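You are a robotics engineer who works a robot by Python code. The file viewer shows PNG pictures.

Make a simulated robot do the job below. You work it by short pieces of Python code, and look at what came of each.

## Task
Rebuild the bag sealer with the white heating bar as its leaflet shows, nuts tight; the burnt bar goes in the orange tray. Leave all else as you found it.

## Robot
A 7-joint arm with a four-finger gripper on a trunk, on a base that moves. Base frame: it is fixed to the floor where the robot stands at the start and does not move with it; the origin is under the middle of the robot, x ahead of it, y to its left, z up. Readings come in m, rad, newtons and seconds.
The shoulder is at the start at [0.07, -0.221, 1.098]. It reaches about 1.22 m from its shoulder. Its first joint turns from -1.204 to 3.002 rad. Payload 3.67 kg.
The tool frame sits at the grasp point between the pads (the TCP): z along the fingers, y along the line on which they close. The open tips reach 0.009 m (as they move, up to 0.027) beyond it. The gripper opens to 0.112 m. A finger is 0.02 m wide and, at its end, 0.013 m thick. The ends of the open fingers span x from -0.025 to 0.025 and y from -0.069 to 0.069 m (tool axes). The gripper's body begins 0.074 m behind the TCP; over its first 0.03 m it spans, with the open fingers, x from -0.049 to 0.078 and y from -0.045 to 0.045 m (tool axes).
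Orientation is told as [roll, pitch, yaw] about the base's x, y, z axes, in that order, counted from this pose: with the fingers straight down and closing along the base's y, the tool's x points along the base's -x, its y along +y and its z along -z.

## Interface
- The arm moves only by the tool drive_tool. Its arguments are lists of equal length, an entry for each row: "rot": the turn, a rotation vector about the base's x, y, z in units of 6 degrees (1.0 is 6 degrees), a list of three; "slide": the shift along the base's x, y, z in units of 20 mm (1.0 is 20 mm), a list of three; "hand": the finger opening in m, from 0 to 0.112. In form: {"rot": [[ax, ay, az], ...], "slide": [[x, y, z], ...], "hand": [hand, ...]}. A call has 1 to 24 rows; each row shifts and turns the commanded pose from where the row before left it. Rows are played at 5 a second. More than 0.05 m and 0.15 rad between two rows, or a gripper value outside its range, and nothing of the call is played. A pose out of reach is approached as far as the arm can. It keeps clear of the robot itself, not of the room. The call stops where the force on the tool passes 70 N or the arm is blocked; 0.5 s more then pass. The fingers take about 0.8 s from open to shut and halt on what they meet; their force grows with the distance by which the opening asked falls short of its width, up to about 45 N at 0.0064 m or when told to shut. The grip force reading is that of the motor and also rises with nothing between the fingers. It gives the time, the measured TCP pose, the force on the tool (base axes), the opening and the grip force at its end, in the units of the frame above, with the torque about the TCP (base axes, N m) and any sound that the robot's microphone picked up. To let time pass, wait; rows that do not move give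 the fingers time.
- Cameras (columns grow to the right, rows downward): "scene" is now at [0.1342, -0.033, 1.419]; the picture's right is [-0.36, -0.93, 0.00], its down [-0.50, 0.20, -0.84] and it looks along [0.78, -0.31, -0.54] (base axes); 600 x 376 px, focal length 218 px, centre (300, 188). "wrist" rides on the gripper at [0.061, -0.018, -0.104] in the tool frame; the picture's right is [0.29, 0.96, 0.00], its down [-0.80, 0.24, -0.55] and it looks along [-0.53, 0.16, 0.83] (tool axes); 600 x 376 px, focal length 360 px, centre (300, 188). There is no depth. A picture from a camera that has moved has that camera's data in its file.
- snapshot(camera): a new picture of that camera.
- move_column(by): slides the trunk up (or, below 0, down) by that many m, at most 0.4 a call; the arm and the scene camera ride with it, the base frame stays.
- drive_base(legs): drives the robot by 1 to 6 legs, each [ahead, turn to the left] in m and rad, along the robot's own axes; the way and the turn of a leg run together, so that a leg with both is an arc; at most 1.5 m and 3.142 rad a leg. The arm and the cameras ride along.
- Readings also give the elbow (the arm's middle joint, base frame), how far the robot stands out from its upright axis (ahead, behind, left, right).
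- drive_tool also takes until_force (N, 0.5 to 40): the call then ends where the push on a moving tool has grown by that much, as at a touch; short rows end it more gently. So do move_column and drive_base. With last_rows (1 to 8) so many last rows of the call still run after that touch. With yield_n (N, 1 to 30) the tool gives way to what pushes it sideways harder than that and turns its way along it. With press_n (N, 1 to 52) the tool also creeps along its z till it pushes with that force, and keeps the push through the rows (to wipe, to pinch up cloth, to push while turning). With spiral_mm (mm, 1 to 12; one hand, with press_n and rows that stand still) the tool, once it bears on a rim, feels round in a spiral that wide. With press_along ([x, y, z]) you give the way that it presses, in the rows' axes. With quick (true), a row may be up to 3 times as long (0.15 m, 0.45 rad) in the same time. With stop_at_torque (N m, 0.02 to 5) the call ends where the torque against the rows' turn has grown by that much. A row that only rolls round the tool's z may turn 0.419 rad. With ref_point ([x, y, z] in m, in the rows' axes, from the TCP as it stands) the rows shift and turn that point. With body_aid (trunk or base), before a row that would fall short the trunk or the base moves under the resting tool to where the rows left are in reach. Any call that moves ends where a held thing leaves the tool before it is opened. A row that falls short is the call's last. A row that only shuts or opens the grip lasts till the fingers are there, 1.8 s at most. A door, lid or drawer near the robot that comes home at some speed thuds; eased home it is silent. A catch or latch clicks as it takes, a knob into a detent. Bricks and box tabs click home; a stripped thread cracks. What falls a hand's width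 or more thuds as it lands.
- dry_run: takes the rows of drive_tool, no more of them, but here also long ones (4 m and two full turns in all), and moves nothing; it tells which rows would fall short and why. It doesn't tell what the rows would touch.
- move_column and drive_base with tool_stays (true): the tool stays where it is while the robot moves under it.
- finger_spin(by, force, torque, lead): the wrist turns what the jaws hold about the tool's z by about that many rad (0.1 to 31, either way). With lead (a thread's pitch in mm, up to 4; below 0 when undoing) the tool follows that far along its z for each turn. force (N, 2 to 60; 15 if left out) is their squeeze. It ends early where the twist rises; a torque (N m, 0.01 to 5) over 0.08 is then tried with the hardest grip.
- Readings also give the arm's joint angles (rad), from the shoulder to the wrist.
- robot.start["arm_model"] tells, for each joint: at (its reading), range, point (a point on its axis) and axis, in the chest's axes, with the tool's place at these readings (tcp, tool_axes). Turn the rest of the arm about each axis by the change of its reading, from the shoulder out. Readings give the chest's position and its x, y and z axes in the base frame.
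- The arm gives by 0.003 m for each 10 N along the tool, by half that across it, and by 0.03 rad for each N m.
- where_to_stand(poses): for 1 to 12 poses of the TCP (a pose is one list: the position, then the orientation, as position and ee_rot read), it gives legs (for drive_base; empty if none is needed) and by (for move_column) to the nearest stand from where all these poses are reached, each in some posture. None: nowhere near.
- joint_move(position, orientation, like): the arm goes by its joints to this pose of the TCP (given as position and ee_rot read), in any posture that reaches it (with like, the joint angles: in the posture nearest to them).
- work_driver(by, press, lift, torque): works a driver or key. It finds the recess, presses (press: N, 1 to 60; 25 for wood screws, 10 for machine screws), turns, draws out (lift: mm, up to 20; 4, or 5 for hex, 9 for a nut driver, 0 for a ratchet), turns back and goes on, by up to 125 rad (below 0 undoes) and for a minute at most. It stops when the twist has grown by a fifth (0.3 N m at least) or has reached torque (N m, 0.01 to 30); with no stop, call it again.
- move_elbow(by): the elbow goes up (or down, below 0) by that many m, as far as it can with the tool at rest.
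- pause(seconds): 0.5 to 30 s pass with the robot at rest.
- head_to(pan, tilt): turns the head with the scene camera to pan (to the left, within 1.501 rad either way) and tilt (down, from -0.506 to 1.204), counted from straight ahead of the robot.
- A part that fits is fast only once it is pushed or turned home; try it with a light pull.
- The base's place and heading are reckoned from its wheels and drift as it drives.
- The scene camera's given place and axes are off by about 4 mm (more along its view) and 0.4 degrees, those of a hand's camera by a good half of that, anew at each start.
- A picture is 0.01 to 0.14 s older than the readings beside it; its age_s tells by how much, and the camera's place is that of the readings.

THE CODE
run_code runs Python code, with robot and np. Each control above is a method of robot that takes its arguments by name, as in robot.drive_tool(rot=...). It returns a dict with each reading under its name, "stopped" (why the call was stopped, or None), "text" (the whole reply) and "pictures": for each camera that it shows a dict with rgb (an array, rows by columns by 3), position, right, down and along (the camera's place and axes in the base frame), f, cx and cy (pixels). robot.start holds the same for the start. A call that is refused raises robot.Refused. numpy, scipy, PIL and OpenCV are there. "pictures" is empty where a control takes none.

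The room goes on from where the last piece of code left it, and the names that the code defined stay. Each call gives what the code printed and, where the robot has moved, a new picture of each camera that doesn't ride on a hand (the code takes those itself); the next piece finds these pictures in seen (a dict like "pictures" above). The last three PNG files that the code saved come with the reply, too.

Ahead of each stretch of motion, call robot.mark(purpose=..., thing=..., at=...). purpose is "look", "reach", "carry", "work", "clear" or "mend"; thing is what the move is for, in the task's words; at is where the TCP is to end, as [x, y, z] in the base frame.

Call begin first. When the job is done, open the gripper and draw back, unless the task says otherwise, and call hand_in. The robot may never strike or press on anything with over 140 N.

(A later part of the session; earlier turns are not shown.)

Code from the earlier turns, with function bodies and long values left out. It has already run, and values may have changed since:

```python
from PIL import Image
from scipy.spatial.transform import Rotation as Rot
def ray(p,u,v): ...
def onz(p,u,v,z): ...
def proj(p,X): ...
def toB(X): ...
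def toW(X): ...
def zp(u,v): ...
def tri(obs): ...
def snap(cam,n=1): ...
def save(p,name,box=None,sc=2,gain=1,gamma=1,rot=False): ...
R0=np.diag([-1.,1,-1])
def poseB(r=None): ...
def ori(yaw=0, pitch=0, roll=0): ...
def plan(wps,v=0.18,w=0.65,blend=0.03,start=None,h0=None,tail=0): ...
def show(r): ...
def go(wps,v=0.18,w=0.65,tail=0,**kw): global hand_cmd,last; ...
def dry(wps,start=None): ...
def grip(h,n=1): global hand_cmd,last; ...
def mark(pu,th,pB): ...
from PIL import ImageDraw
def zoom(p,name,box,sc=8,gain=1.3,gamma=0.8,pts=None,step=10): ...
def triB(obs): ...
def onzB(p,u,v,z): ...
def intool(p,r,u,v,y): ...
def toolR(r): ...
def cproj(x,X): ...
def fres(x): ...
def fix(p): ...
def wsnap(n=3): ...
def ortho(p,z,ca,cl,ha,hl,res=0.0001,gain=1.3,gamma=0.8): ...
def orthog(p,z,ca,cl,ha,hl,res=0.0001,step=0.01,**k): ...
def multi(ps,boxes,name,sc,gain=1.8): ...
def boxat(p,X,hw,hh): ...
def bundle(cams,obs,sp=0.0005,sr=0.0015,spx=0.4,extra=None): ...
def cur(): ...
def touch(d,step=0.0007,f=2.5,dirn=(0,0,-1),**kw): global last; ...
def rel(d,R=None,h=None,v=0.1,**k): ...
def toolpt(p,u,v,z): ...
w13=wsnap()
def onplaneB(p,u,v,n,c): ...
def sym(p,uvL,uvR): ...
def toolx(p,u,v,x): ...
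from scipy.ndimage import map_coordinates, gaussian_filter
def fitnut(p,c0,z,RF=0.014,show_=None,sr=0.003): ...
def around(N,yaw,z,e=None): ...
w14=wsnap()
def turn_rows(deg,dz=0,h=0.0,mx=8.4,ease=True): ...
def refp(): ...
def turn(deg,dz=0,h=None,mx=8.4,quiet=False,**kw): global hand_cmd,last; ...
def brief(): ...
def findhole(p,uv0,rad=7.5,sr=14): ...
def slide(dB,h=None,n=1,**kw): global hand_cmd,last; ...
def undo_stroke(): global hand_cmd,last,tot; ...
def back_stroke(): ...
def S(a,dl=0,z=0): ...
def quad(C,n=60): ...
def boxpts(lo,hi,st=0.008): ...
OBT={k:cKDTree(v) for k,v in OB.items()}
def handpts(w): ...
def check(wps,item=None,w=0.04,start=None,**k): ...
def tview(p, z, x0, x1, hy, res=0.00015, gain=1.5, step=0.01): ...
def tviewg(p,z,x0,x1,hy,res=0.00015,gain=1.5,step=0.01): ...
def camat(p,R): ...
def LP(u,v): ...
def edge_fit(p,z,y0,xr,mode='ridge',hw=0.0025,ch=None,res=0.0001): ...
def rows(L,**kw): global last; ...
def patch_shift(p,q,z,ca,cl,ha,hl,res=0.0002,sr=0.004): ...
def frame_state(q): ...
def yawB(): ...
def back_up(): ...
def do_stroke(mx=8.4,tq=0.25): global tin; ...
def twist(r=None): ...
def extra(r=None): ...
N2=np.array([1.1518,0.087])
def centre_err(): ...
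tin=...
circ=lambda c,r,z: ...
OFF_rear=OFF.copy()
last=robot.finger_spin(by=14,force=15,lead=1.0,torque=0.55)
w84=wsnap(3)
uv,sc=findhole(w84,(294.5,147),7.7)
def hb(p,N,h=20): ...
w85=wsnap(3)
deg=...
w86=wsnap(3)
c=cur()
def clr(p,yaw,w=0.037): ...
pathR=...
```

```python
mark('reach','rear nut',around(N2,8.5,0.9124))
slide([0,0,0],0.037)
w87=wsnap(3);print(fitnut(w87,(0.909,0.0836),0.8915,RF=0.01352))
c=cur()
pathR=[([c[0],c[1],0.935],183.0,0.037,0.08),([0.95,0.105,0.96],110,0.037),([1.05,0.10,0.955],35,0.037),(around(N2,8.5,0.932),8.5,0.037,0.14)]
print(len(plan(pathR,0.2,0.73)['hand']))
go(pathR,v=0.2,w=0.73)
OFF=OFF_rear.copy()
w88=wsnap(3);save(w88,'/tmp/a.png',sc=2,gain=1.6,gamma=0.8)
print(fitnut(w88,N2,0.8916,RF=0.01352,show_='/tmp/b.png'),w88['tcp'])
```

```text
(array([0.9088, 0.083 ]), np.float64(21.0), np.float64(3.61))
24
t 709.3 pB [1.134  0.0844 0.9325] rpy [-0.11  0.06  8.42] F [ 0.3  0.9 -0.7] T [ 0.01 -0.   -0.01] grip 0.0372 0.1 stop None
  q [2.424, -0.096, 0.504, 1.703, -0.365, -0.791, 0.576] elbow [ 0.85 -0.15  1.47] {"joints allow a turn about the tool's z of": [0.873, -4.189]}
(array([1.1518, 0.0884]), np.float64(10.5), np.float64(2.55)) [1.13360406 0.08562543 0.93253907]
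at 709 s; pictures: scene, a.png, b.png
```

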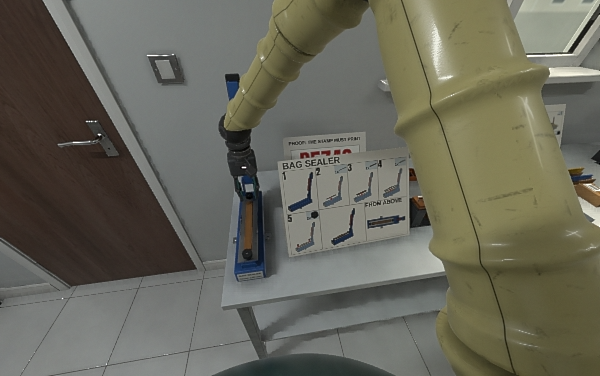

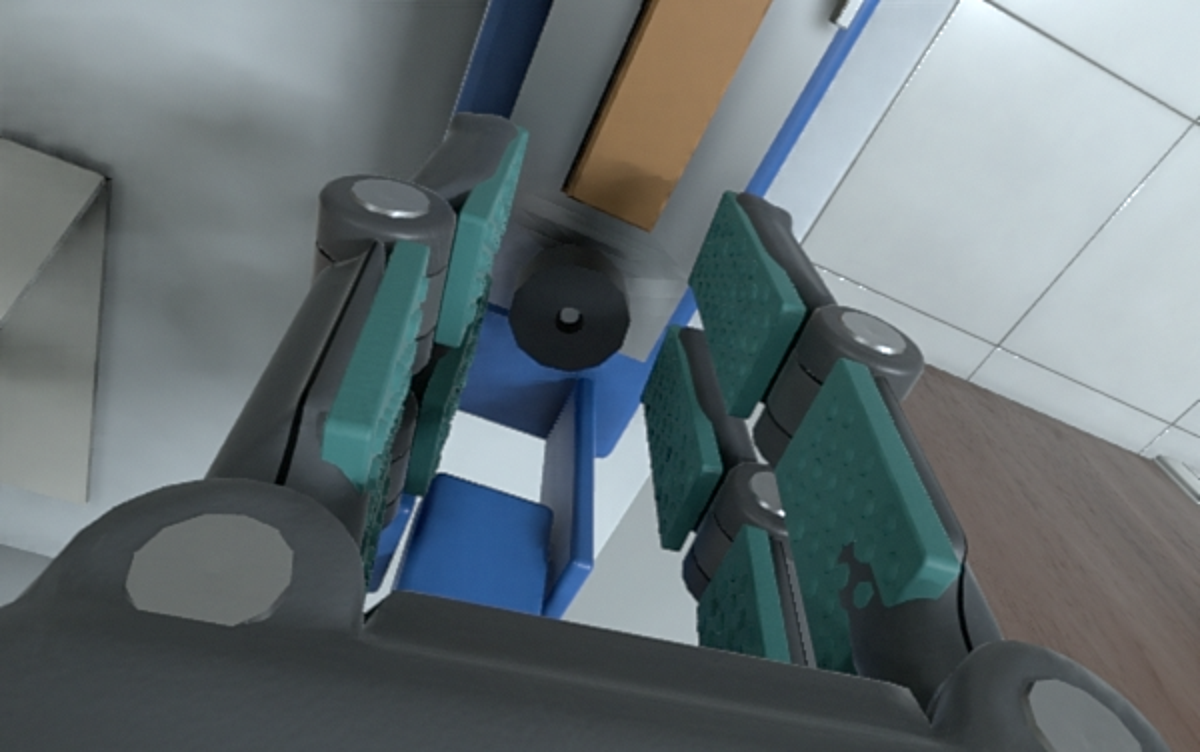

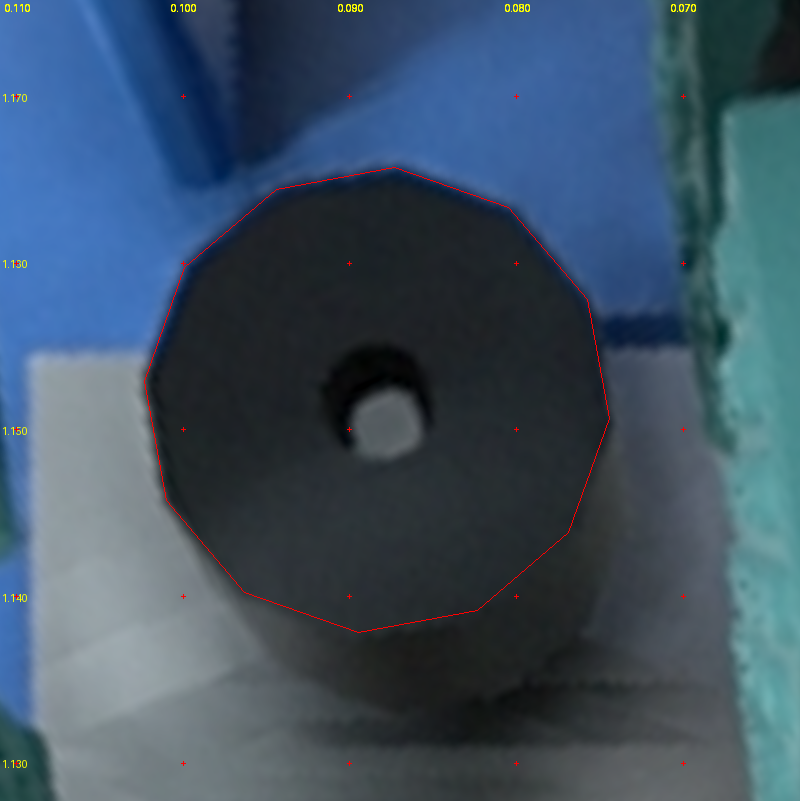

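```python
rows([([-0.0002,0,-0.006],[0,0,0.4]),([-0.0002,0,-0.008],[0,0,0.4]),([-0.0002,0,-0.006],[0,0,0.4])])
e=centre_err()
assert np.linalg.norm(e)<0.004 and poseB()[0][2]>0.9108
if np.linalg.norm(e)>0.0015: slide(e*0.7)
mark('work','rear nut',around(N2,-25,0.9124))
slide([0,0,0],0.0);brief();t0=twist();print(t0)
w89=wsnap(3);y0=yawB();print(fitnut(w89,N2,0.8916,RF=0.01352),y0)
turn(-34,-0.0001,mx=1.5,stop_at_torque=0.45-max(t0,0));print(twist(),extra())
tin+=y0-yawB()
w90=wsnap(3);print(fitnut(w90,N2,0.8916,RF=0.01352),yawB(),tin)
save(w90,'/tmp/a.png',sc=2,gain=1.6,gamma=0.8)
multi([w14,w89,w90],[(237,140,327,230)]*3,'/tmp/b.png',6,gain=3)
```

```text
t 710.2 pB [1.1321 0.0833 0.9119] rpy [-0.    0.06  9.28] F [-0.2 -0.7 -0.4] T [0.01 0.03 0.01] grip 0.0372 0.0 stop None
  q [2.402, -0.105, 0.494, 1.712, -0.375, -0.757, 0.567] elbow [ 0.86 -0.14  1.46] {"joints allow a turn about the tool's z of": [0.873, -4.014]}
   hole [284.8 188. ] 0.46 err [-0.8  1.   0. ] z 0.912
t 710.7 axis [1.1498 0.0866 0.8922] rpy [-0.   0.1  9.3] F [-0.2  1.4  0.3] T [0.02 0.01 0.01] g 0.0272 None 
-0.015
(array([1.1504, 0.0874]), np.float64(9.0), np.float64(1.87)) 9.281916281119342
t 715.8 axis [1.1507 0.0869 0.8908] rpy [ -0.2   0.1 -24.3] F [ 1.9 -3.7 -0.1] T [0.14 0.04 0.09] g 0.0258 None 
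0.136 {}
(array([1.1524, 0.0872]), np.float64(13.5), np.float64(1.54)) -24.293410513546903 1436.711854522799
at 716 s; pictures: scene, a.png, b.png
```

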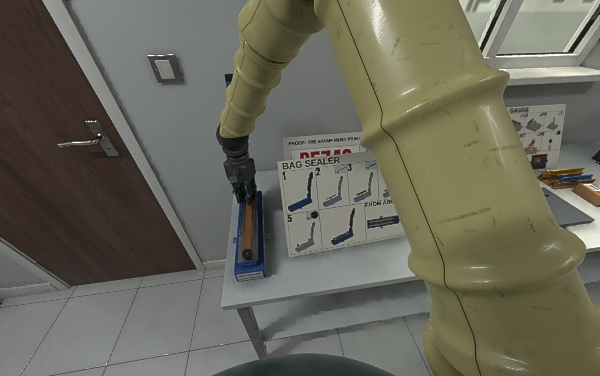

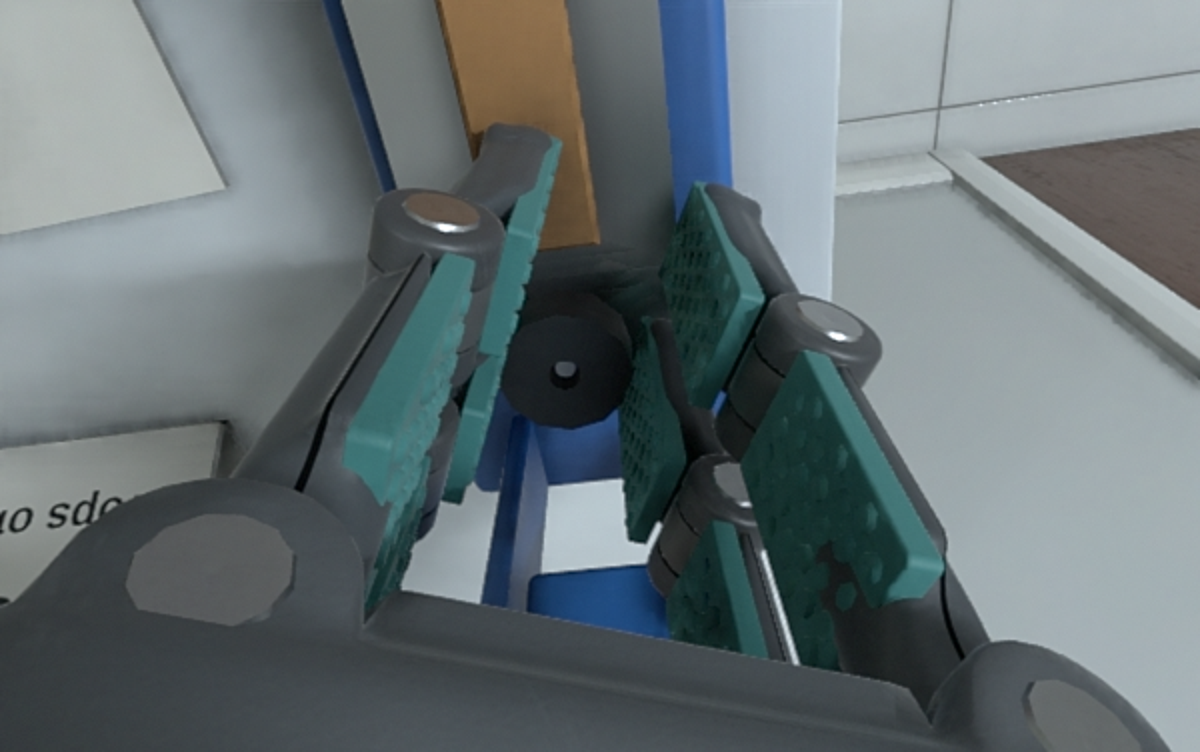

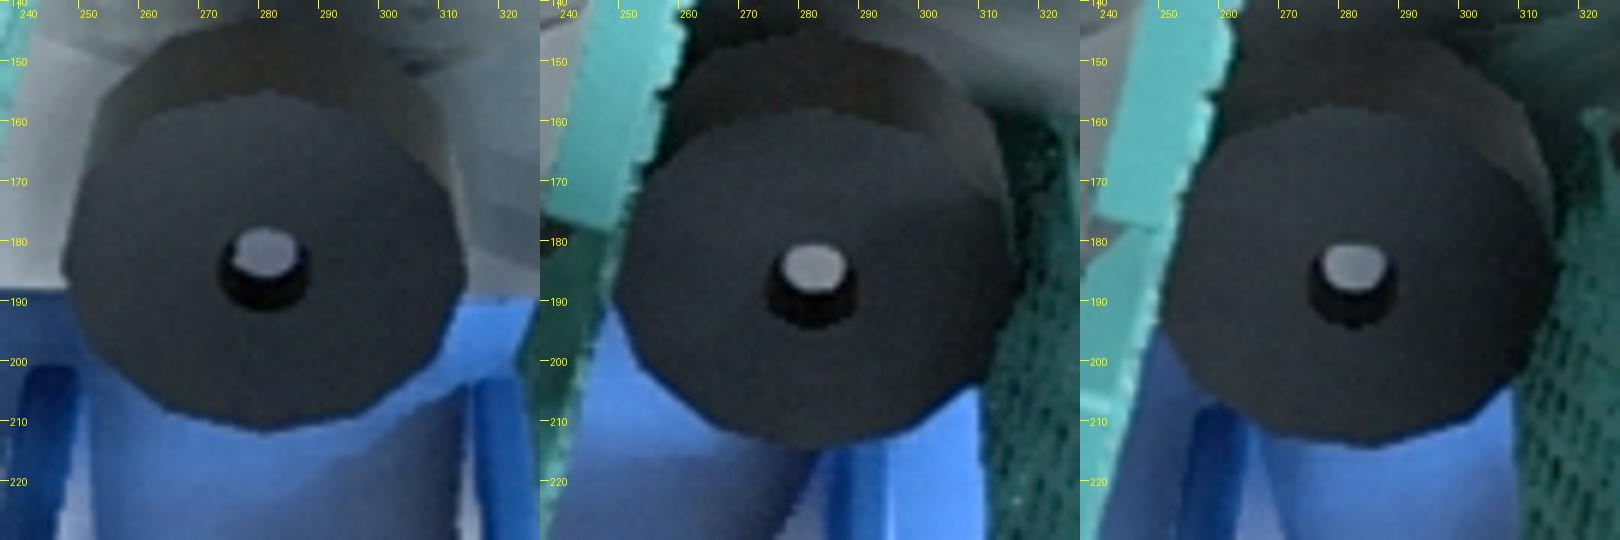

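```python
y0=yawB()
turn(-21,0,mx=1.5,stop_at_torque=0.38);print(twist(),extra())
tin+=y0-yawB()
w91=wsnap(3);print(fitnut(w91,N2,0.8916,RF=0.01352),yawB(),tin)
save(w91,'/tmp/a.png',sc=2,gain=1.6,gamma=0.8)
multi([w89,w90,w91],[(237,140,327,230)]*3,'/tmp/b.png',6,gain=3)
```

```text
t 718.9 axis [1.151  0.0869 0.8918] rpy [ -0.2  -0.1 -45.1] F [ 2.3 -1.9 -0.3] T [-0.05  0.06  0.12] g 0.0258 None 
0.115 {}
(array([1.1518, 0.0864]), np.float64(24.0), np.float64(1.34)) -45.09177847679578 1457.510222486048
at 719 s; pictures: scene, a.png, b.png
```

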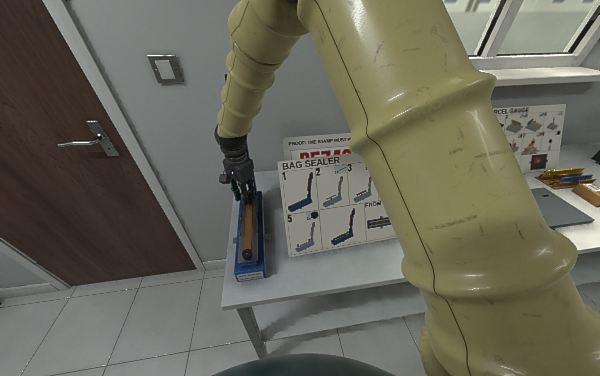

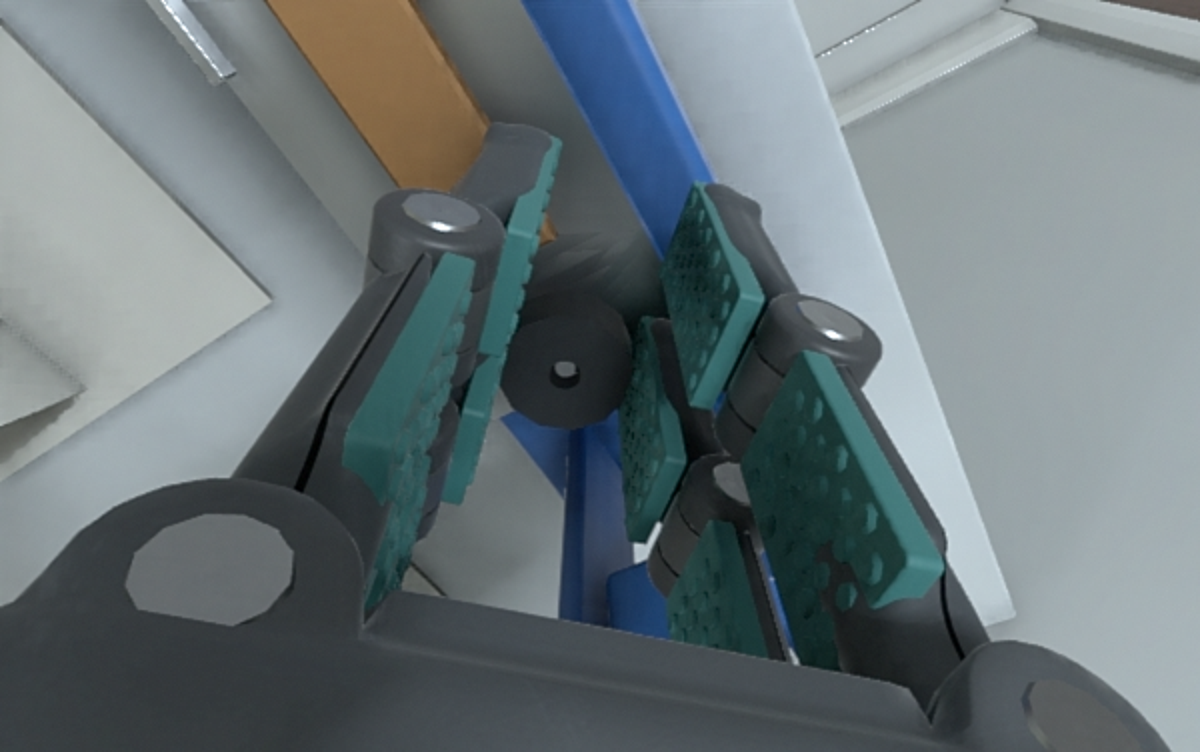

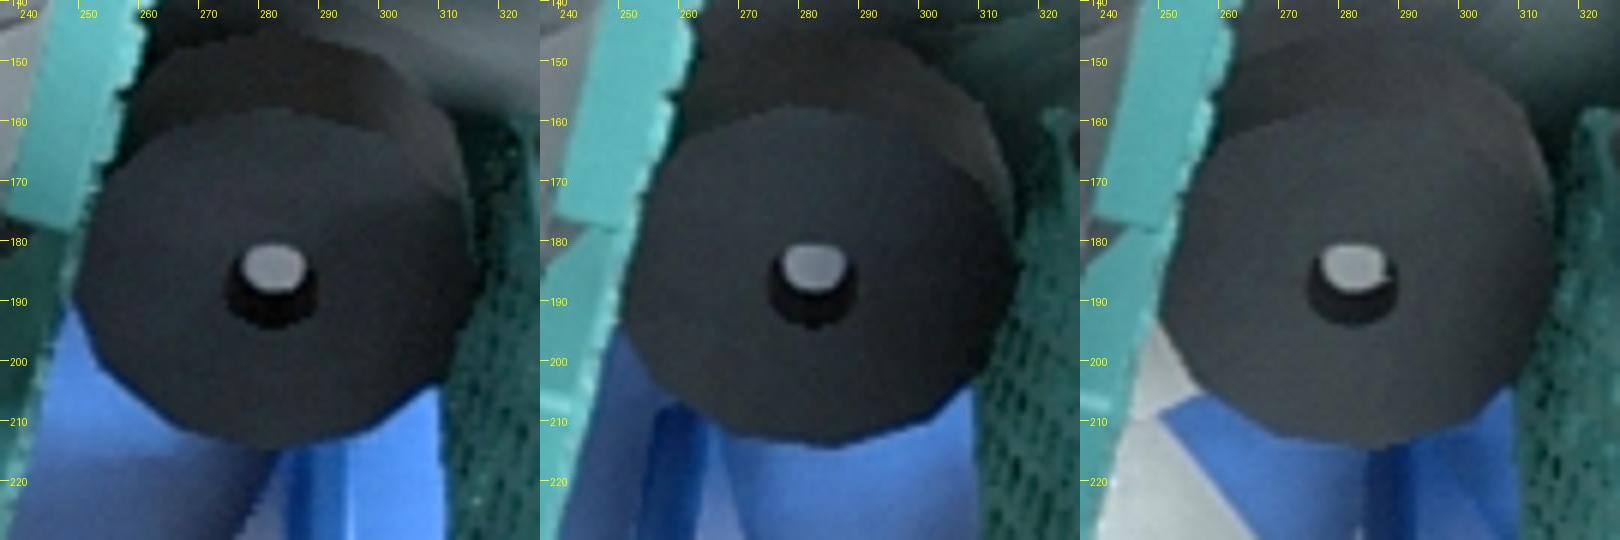

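```python
slide([0,0,0],0.0345)
z=cur()[2];dz=0.7*(0.9124-z) if abs(0.9124-z)>0.0005 else 0
turn(24-yawB(),dz)
assert not last['stopped']
e=centre_err()
assert np.linalg.norm(e)<0.004
if np.linalg.norm(e)>0.0015: slide(e*0.7)
w92=wsnap(3);print(fitnut(w92,N2,0.8915,RF=0.01352))
slide([0,0,0],0.0);brief();t0=twist();print(t0);y0=yawB()
turn(-46,-0.0001,mx=2.0,stop_at_torque=0.42-max(t0,0));print(twist(),extra())
tin+=y0-yawB()
w93=wsnap(3);print(fitnut(w93,N2,0.8915,RF=0.01352),yawB(),tin)
save(w93,'/tmp/a.png',sc=2,gain=1.6,gamma=0.8)
multi([w14,w92,w93],[(237,140,327,230)]*3,'/tmp/b.png',6,gain=3)
```

```text
t 722.4 axis [1.1502 0.0872 0.8931] rpy [-0.1  0.1 23.7] F [0.1 0.5 0. ] T [-0.01  0.   -0.01] g 0.0338 None 
   hole [281.8 185.8] 0.38 err [-0.2 -0.5  0. ] z 0.9135
(array([1.1542, 0.0884]), np.float64(22.5), np.float64(1.8))
t 722.9 axis [1.1514 0.0871 0.8924] rpy [ 0.   0.1 23.8] F [ 0.4 -0.5  0.4] T [-0.   -0.04  0.05] g 0.0278 None 
0.061
t 729.8 axis [1.1501 0.0879 0.892 ] rpy [ -0.2  -0.2 -21.5] F [ 3.1 -3.5  0. ] T [-0.18  0.01  0.21] g 0.0278 None 
0.248 {}
(array([1.1528, 0.086 ]), np.float64(7.5), np.float64(1.73)) -21.543213096918958 1502.831184080896
at 730 s; pictures: scene, a.png, b.png
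```

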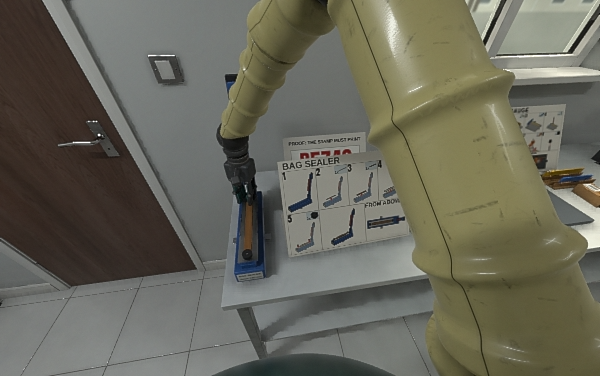

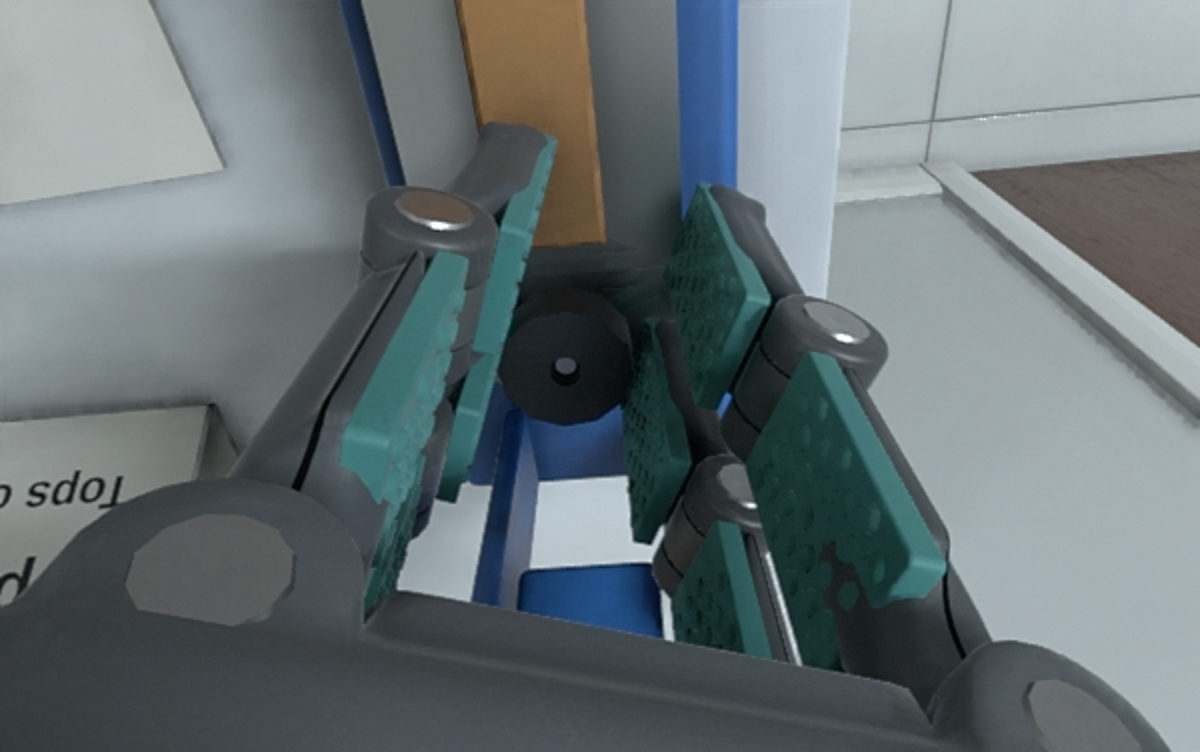

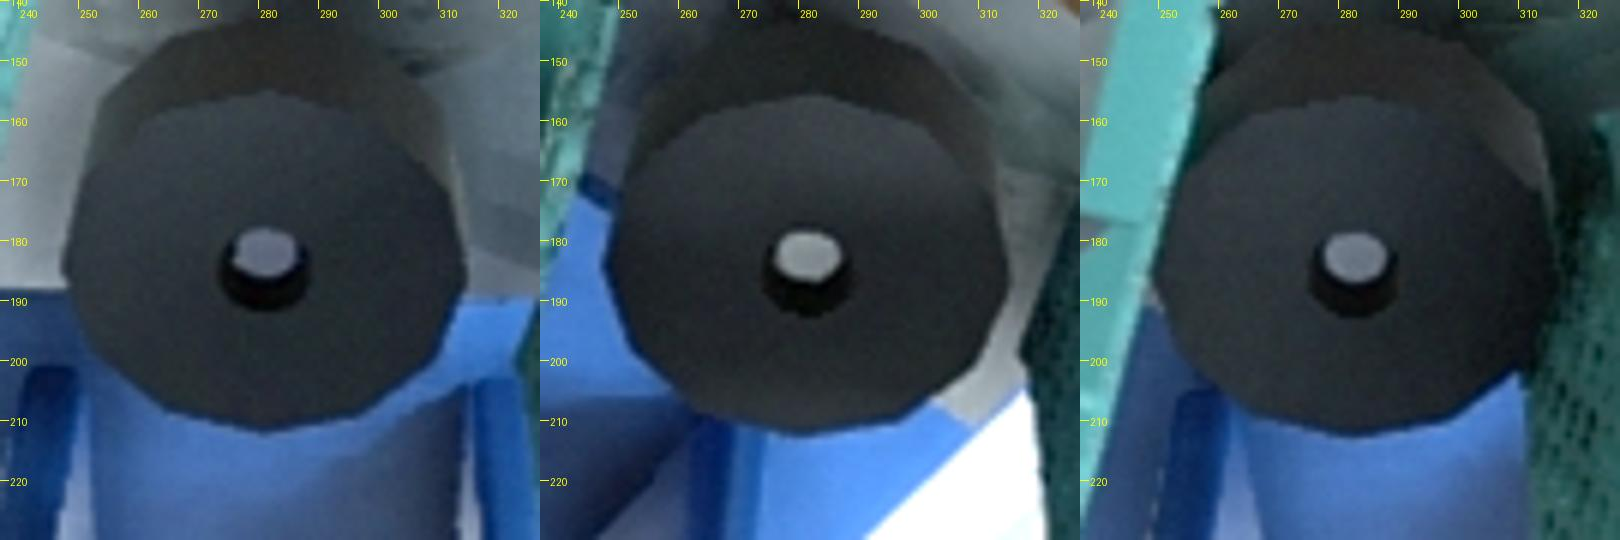

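```python
print(last['gripper_force'])
y0=yawB()
turn(-12,0,mx=1.2,stop_at_torque=0.27);print(twist(),extra(),last['gripper_force'])
tin+=y0-yawB()
w94=wsnap(3);print(fitnut(w94,N2,0.8915,RF=0.01352),yawB(),tin)
multi([w14,w93,w94],[(237,140,327,230)]*3,'/tmp/b.png',6,gain=3)
```

```text
45.1
t 732.2 axis [1.1494 0.0888 0.8913] rpy [ -0.1   0.1 -33.7] F [-0.9 -3.1 -0.6] T [0.   0.04 0.21] g 0.0278 None 
0.265 {} 44.4
(array([1.1534, 0.0852]), np.float64(1.5), np.float64(1.46)) -33.747214133205475 1515.0351851171827
at 732 s; pictures: scene, b.png
```

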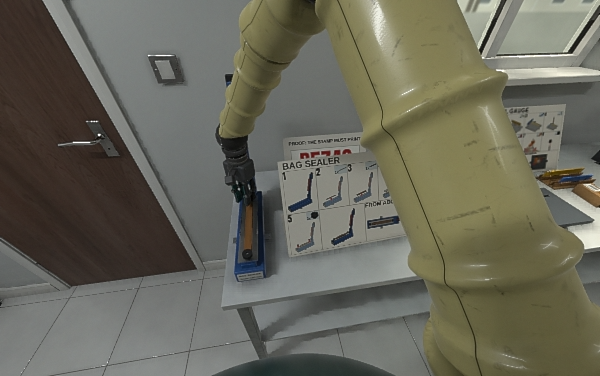

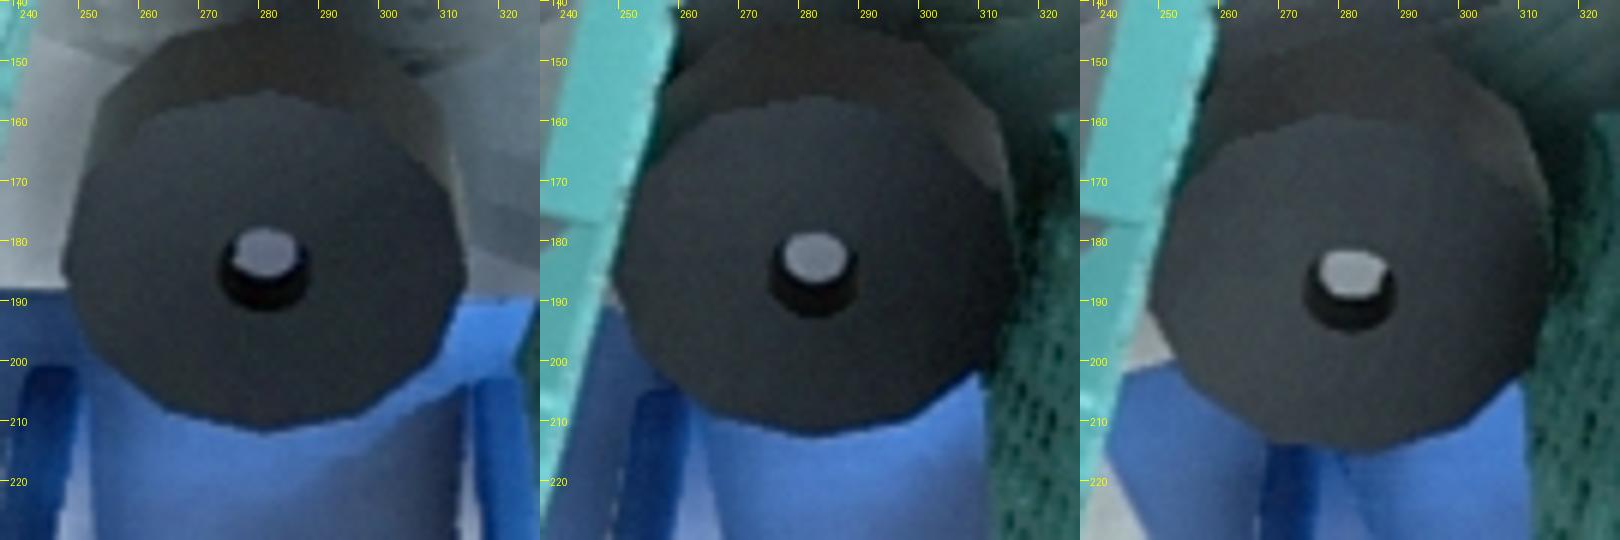

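```python
from scipy.optimize import minimize
def finefit(p,c0,z,al0,name=None):
    g=gaussian_filter(p['rgb'].astype(float),(0.6,0.6,0));g=np.log(g+4)
    t=np.linspace(-0.2,0.2,9)
    cam=toB(p['position'])[:2]-np.array(c0);ca=np.degrees(np.arctan2(cam[1],cam[0]))
    ks=[k for k in range(12) if abs((al0+30*k-ca)%360-180)<50]
    ks2=[k for k in range(12) if abs((al0+30*k-ca)%360-180)>130]
    def sc(x):
        s=0
        for k in ks+ks2:
            an=np.radians(x[2]+30*k);n=np.array([np.cos(an),np.sin(an)]);tt=np.array([-n[1],n[0]])
            v=[]
            for dr in(-0.00035,0.00035):
                P=np.array(c0)+x[:2]*1e-3+(x[3]*1e-3+dr)*n+0.0135*t[:,None]*tt
                uv=proj(p,np.array([toW([a,b,z]) for a,b in P]))
                v.append(np.array([map_coordinates(g[...,c],[uv[:,1]-0.5,uv[:,0]-0.5],order=1) for c in range(3)]))
            s+=np.linalg.norm(v[1]-v[0],axis=0).mean()
        return -s
    best=min((minimize(sc,[0,0,al0+d,13.5],method='Nelder-Mead',options=dict(initial_simplex=np.array([0,0,al0+d,13.5])+np.vstack([np.zeros(4),np.diag([.3,.3,2,.2])]))) for d in(-4,0,4)),key=lambda r:r.fun)
    x=best.x;c=np.array(c0)+x[:2]*1e-3
    h=0.018;res=0.00008
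    I=Image.fromarray(ortho(p,z,c[0],c[1],h,h,res,gain=3.0));d=ImageDraw.Draw(I)
    for a in np.radians(x[2]+15+30*np.arange(12)):
        R=x[3]*1e-3/np.cos(np.radians(15));d.line([((h-r*np.sin(a))/res,(h-r*np.cos(a))/res) for r in(R+0.0004,R+0.002)],fill='red')
    return c.round(4),round(x[2],1),round(x[3],2),np.array(I)
ims=[]
for n in ['w14','w88','w90','w91','w92','w93','w94']:
    p=globals()[n];c,al,_=fitnut(p,N2,0.8915,RF=0.01352);r=finefit(p,c,0.8915,al);print(n,r[:3]);ims.append(r[3])
Image.fromarray(np.vstack([np.hstack([ims[0],ims[2],ims[3]]),np.hstack(ims[4:7])])).save('/tmp/a.png')
```

```text
w14 (array([1.1525, 0.0873]), np.float64(17.5), np.float64(13.8))
w88 (array([1.1516, 0.0884]), np.float64(7.5), np.float64(13.76))
w90 (array([1.1524, 0.0867]), np.float64(42.4), np.float64(13.81))
w91 (array([1.1517, 0.0862]), np.float64(52.0), np.float64(13.8))
w92 (array([1.1535, 0.0881]), np.float64(21.0), np.float64(13.94))
w93 (array([1.1527, 0.0859]), np.float64(8.0), np.float64(13.78))
w94 (array([1.1529, 0.0853]), np.float64(5.2), np.float64(13.91))
at 732 s; pictures: a.png
```

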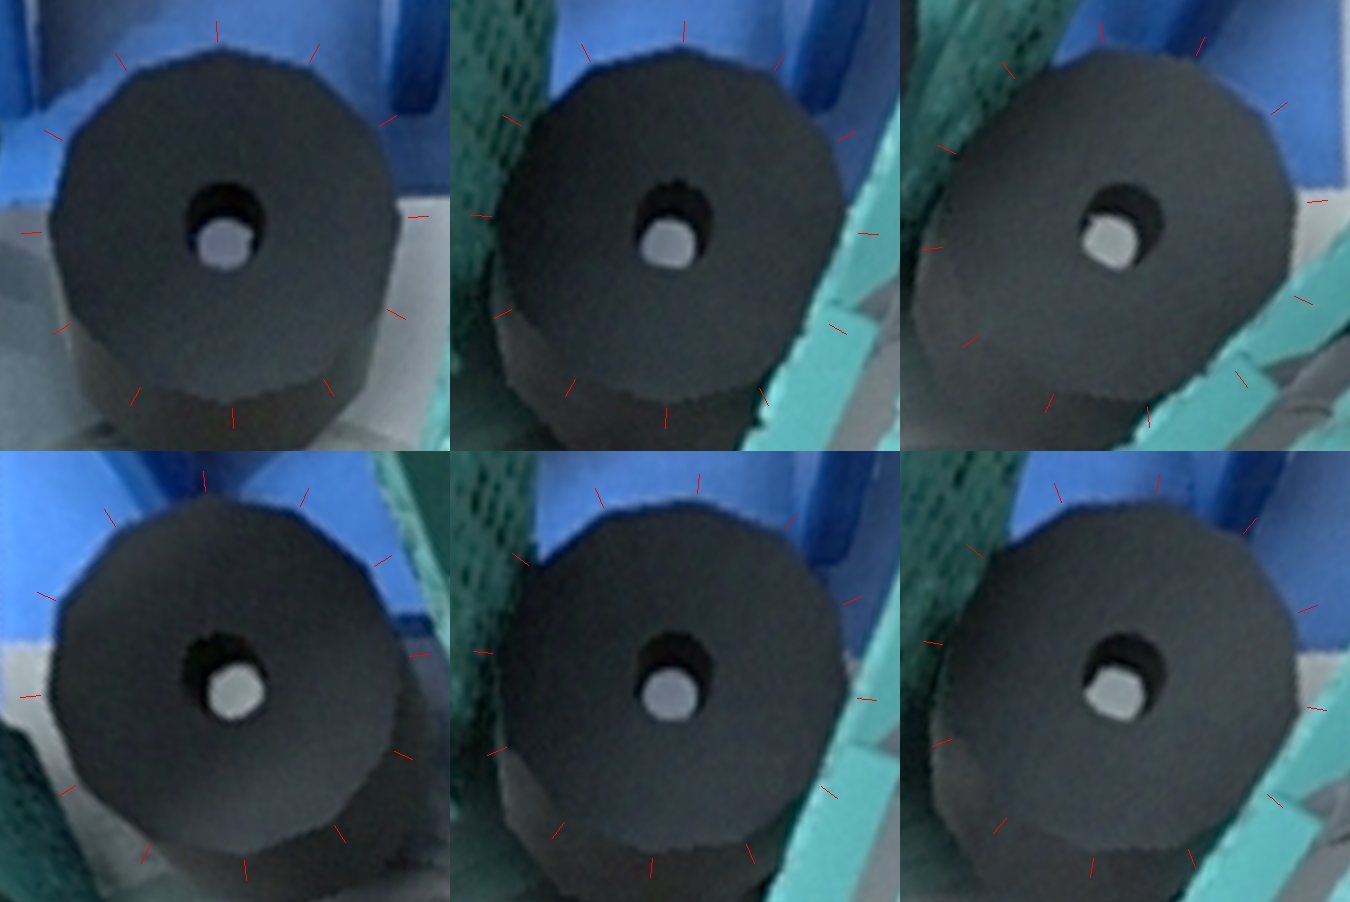

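```python
Lv=OBT['lever'].data
for z in np.arange(0.88,1.25,0.03):
    m=abs(Lv[:,2]-z)<0.006
    if m.any(): print(round(z,2),Lv[m].min(0).round(3),Lv[m].max(0).round(3))
def clr2(p,yaw,w=0.034):
    HP=handpts(w);X=np.array(p)+HP@(ori(yaw)@R0).T
    d=OBT['lever'].query(X)[0];i=d.argmin();return round(float(d[i]),4),HP[i].round(3)
for y in (20,10,0,-10,-20,-70,-80,-90,-100,-110):
    print(y,clr2(around(N2,y,0.9124,0.002),y))
print(clr2(around(N2,46,0.9124),46),clr2(around(N2,-45,0.9124),-45),clr2(around(N2,0,0.9124),0))
sc_=snap('scene',4);zoom(sc_,'/tmp/a.png',(190,60,300,220),7,gain=1.8)
```

```text
0.91 [1.186 0.066 0.906] [1.188 0.11  0.912]
0.94 [1.194 0.066 0.937] [1.195 0.11  0.943]
0.97 [1.201 0.067 0.967] [1.202 0.11  0.973]
1.0 [1.208 0.067 0.998] [1.209 0.11  1.004]
1.03 [1.215 0.067 1.028] [1.217 0.11  1.034]
1.06 [1.222 0.068 1.059] [1.224 0.11  1.065]
1.09 [1.23  0.068 1.089] [1.231 0.11  1.095]
1.12 [1.237 0.068 1.12 ] [1.238 0.11  1.126]
1.15 [1.243 0.069 1.144] [1.244 0.11  1.15 ]
1.18 [1.25  0.069 1.175] [1.251 0.11  1.181]
1.21 [1.257 0.069 1.205] [1.258 0.11  1.211]
1.24 [1.264 0.07  1.236] [1.266 0.11  1.242]
20 (0.001, array([-0.049, -0.028, -0.074]))
10 (0.0025, array([-0.049, -0.028, -0.074]))
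0 (0.0064, array([-0.049,  0.014, -0.074]))
-10 (0.0025, array([-0.049,  0.028, -0.074]))
-20 (0.001, array([-0.049,  0.028, -0.074]))
-70 (0.0002, array([-0.025,  0.03 ,  0.   ]))
-80 (0.0011, array([-0.004,  0.039, -0.013]))
-90 (0.0011, array([ 0.019,  0.039, -0.013]))
-100 (0.0008, array([0.025, 0.03 , 0.007]))
-110 (0.0006, array([ 0.025,  0.03 , -0.006]))
(0.0023, array([-0.049, -0.055, -0.099])) (0.0022, array([-0.049,  0.055, -0.099])) (0.023, array([-0.049, -0.014, -0.074]))
at 732 s; pictures: a.png
```

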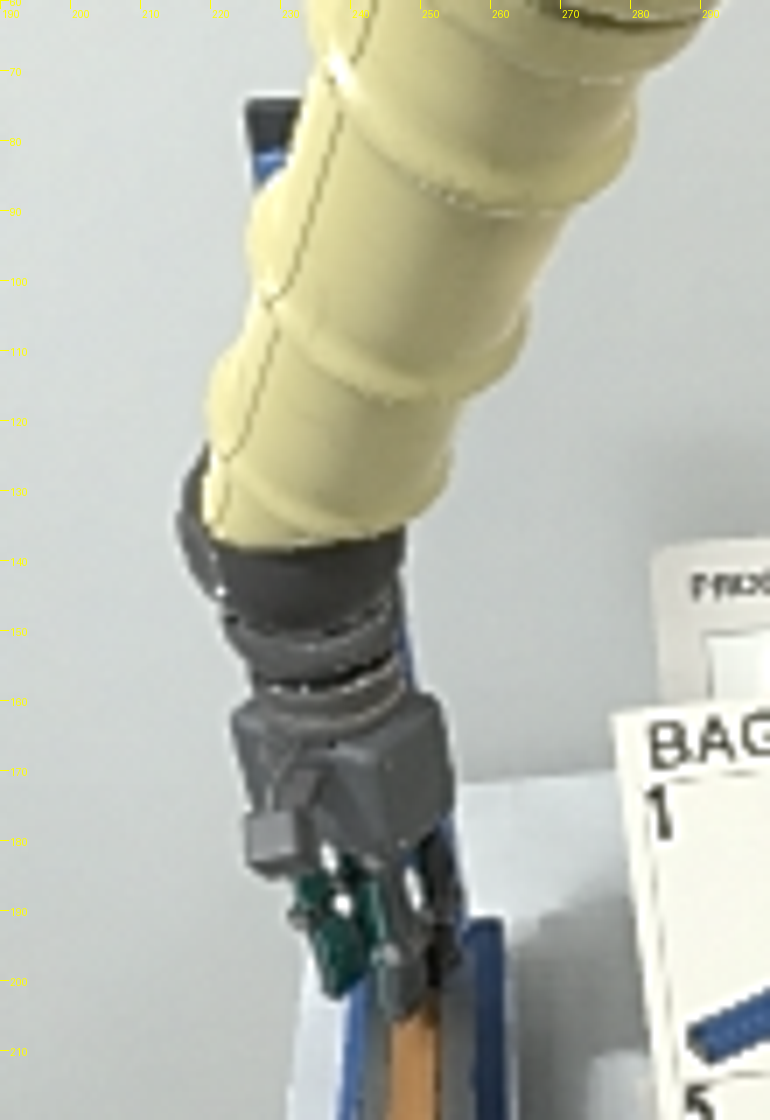

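```python
def Rt(yaw,t): return Rot.from_euler('y',t,degrees=True).as_matrix()@ori(yaw)
N2b=np.array([1.1520,0.087])
def tcp_for(R,x,z):
    d=R@R0@np.array([x,0.0003,0.022]);return [N2b[0]-d[0],N2b[1]-d[1],z]
Ra,Rb,Rc=Rt(-12,-1),Rt(6,-2.7),Rt(12,-3.3)
pathF=[(tcp_for(Ra,-0.018,0.9132),Ra,0.036),(tcp_for(Rb,-0.012,0.9133),Rb,0.036),(tcp_for(Rc,-0.002,0.9132),Rc,0.036)]
check(pathF,None,0.036,h0=0.036,v=0.02,w=0.5)
mark('reach','rear nut',pathF[-1][0])
slide([0,0,0],0.036)
go(pathF,v=0.02,w=0.5,until_force=3)
w95=wsnap(3);uv,sc=findhole(w95,(294.5,150),7.7);zt=(w95['tcp'][2]+poseB()[0][2])/2-0.8915
print(uv,sc,zt,toolpt(w95,*uv,zt))
c,al,_=fitnut(w95,N2,0.8915,RF=0.01352);print(finefit(w95,c,0.8915,al)[:3])
save(w95,'/tmp/a.png',sc=2,gain=1.6,gamma=0.8)
multi([w84,w95],[(240,90,350,200)]*2,'/tmp/b.png',6,gain=3)
```

```text
Traceback (most recent call last):
  File "code111", line 7, in <module>
    check(pathF,None,0.036,h0=0.036,v=0.02,w=0.5)
    ~~~~~^^^^^^^^^^^^^^^^^^^^^^^^^^^^^^^^^^^^^^^^
TypeError: check() got multiple values for argument 'w'
at 732 s; pictures: none, as the robot has not moved
```

```python
check(pathF,None,0.036,h0=0.036,v=0.02)
X=np.array(pathF[-1][0])+handpts(0.036)@(Rc@R0).T;dl=OBT['lever'].query(X)[0].min();print(dl);assert dl>0.004
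mark('reach','rear nut',pathF[-1][0])
slide([0,0,0],0.036)
go(pathF,v=0.02,w=0.5,until_force=3)
w95=wsnap(3);uv,sc=findhole(w95,(294.5,150),7.7);zt=(w95['tcp'][2]+poseB()[0][2])/2-0.8915
print(uv,sc,zt,toolpt(w95,*uv,zt))
c,al,_=fitnut(w95,N2,0.8915,RF=0.01352);print(finefit(w95,c,0.8915,al)[:3])
save(w95,'/tmp/a.png',sc=2,gain=1.6,gamma=0.8)
multi([w84,w95],[(240,90,350,200)]*2,'/tmp/b.png',6,gain=3)
```

```text
10 rows {('hand', 'lever'): (0.006, 9), ('hand', 'sealer'): (0.032, 9), ('hand', 'rail'): (0.002, 8), ('hand', 'leaf'): (0.045, 9)}
0.006290193150152076
t 735.9 pB [1.1418 0.0845 0.9116] rpy [-0.29 -3.09  8.54] F [-0.3  0.5  0.4] T [-0.02 -0.08  0.02] grip 0.0355 0.0 stop stopped in row 12: the force on the tool changed by as much as was asked; the commanded pose now lies on the row's line, as far along as the tool got
  q [2.398, -0.093, 0.508, 1.717, -0.454, -0.717, 0.641] elbow [ 0.86 -0.15  1.46] {"joints allow a turn about the tool's z of": [0.873, -4.189], 'stopped in row 12': "the force on the tool changed by as much as was asked; the commanded pose now lies on the row's line, as far along as the tool got"}
(np.float64(294.25), np.float64(164.0)) 0.36 0.021383518731887596 [-0.00808902  0.00194632  0.02138352]
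(array([1.1535, 0.0871]), np.float64(4.8), np.float64(13.95))
at 736 s; pictures: scene, a.png, b.png
```

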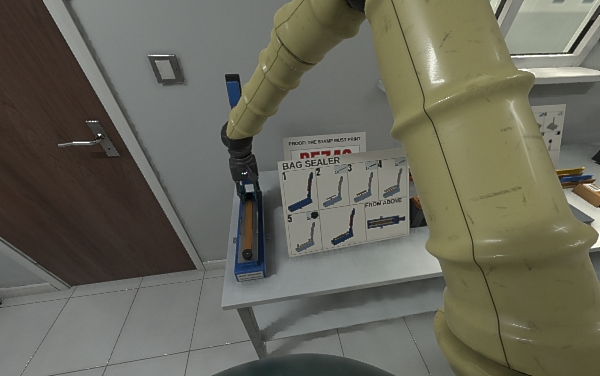

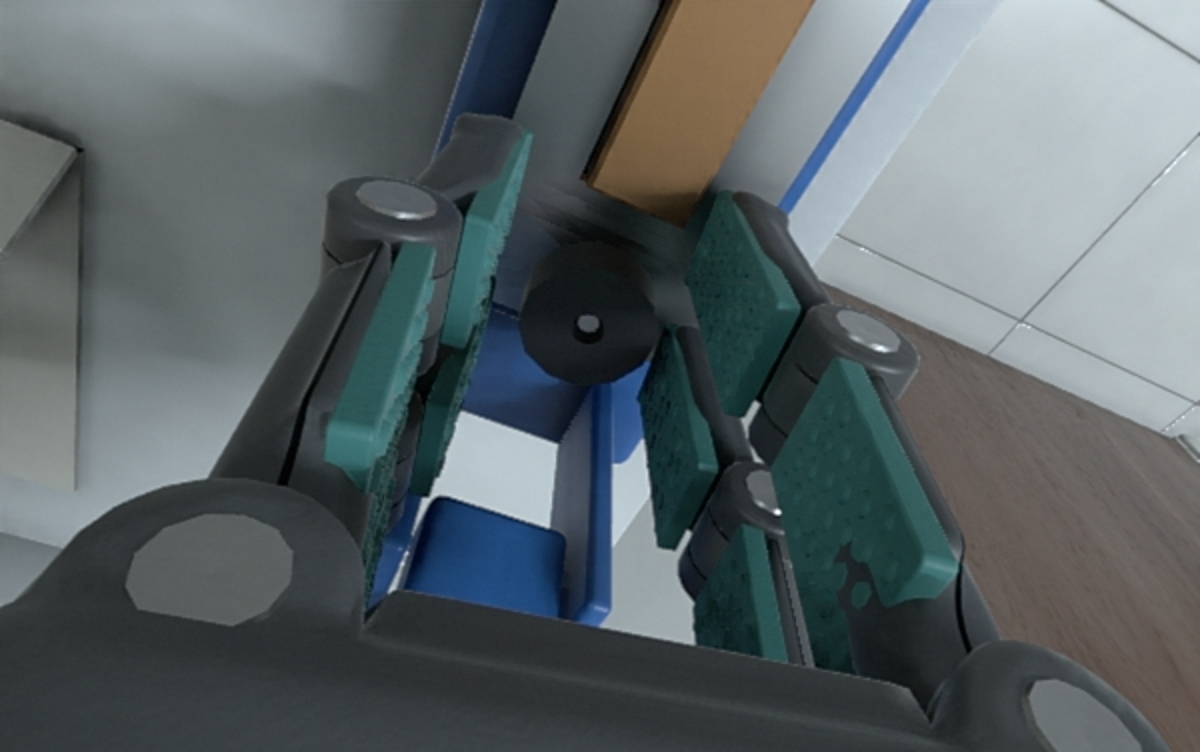

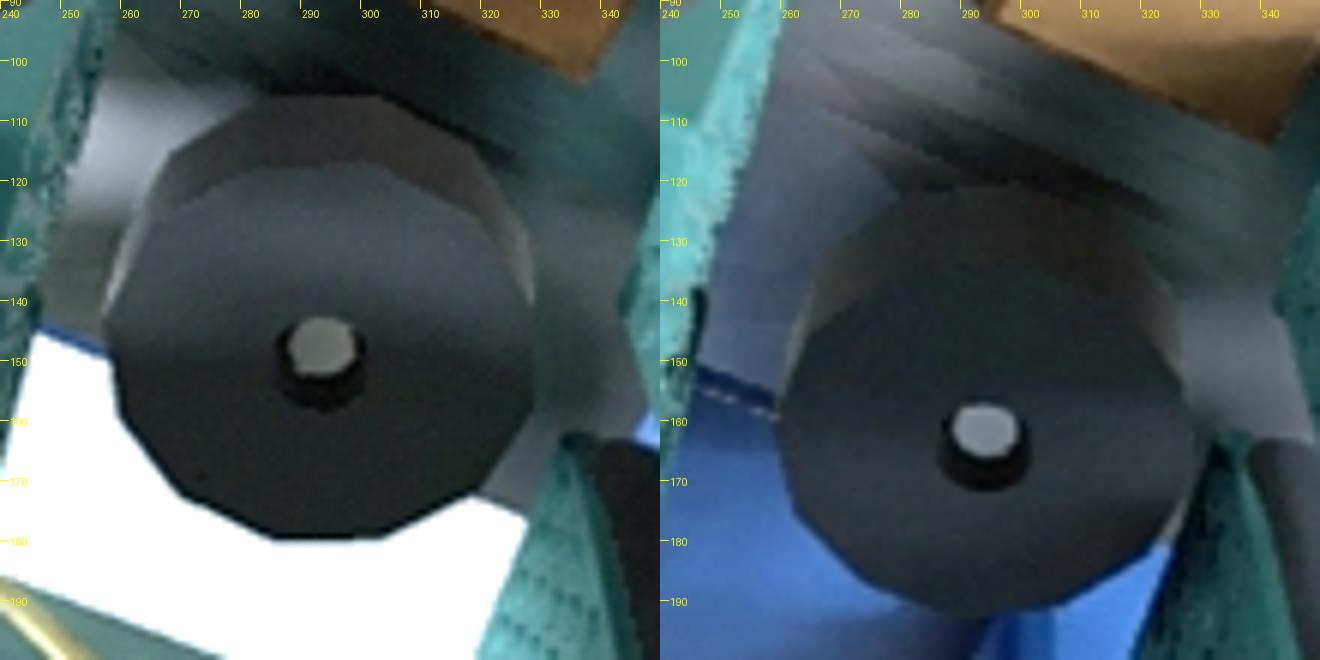

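```python
save(w92,'/tmp/t1.png',box=(180,130,400,320),sc=4,gain=1.8,gamma=0.8)
multi([w92,w95],[(180,130,380,320)]*2,'/tmp/a.png',4.5,gain=2)
multi([w93,w91],[(180,130,380,320)]*2,'/tmp/b.png',4.5,gain=2)
save(w13,'/tmp/c.png',sc=2.5,gain=1.6,gamma=0.8)
print(last['text'])
```

```text
time: 735.9
position: [1.0731, -0.3992, 0.9116]
ee_rot: [-0.005, -0.054, -0.281]
force: [-0.1, 0.6, 0.4]
ft_torque: [-0.05, -0.07, 0.02]
grip_width: 0.0355
gripper_force: 0.0
joint angles: [2.398, -0.093, 0.508, 1.717, -0.454, -0.717, 0.641]
elbow: [0.7213, -0.4922, 1.4588]
joints allow a turn about the tool's z of: [0.873, -4.189]
trunk travel left (down, up): [-0.549, 0.291]
robot x, y, heading: [0.3772, -0.1712, -0.418]
stands out: [0.784, 0.28, 0.3, 0.3]
chest position: [0.3809, -0.1709, 1.1002]
chest axes: [[0.9129, -0.4083, -0.0002], [0.4083, 0.9129, 0.0004], [0.0, -0.0005, 1.0]]
head pan, tilt: [-0.15, 0.7]
stopped in row 12: the force on the tool changed by as much as was asked; the commanded pose now lies on the row's line, as far along as the tool got
at 736 s; pictures: a.png, b.png, c.png
```

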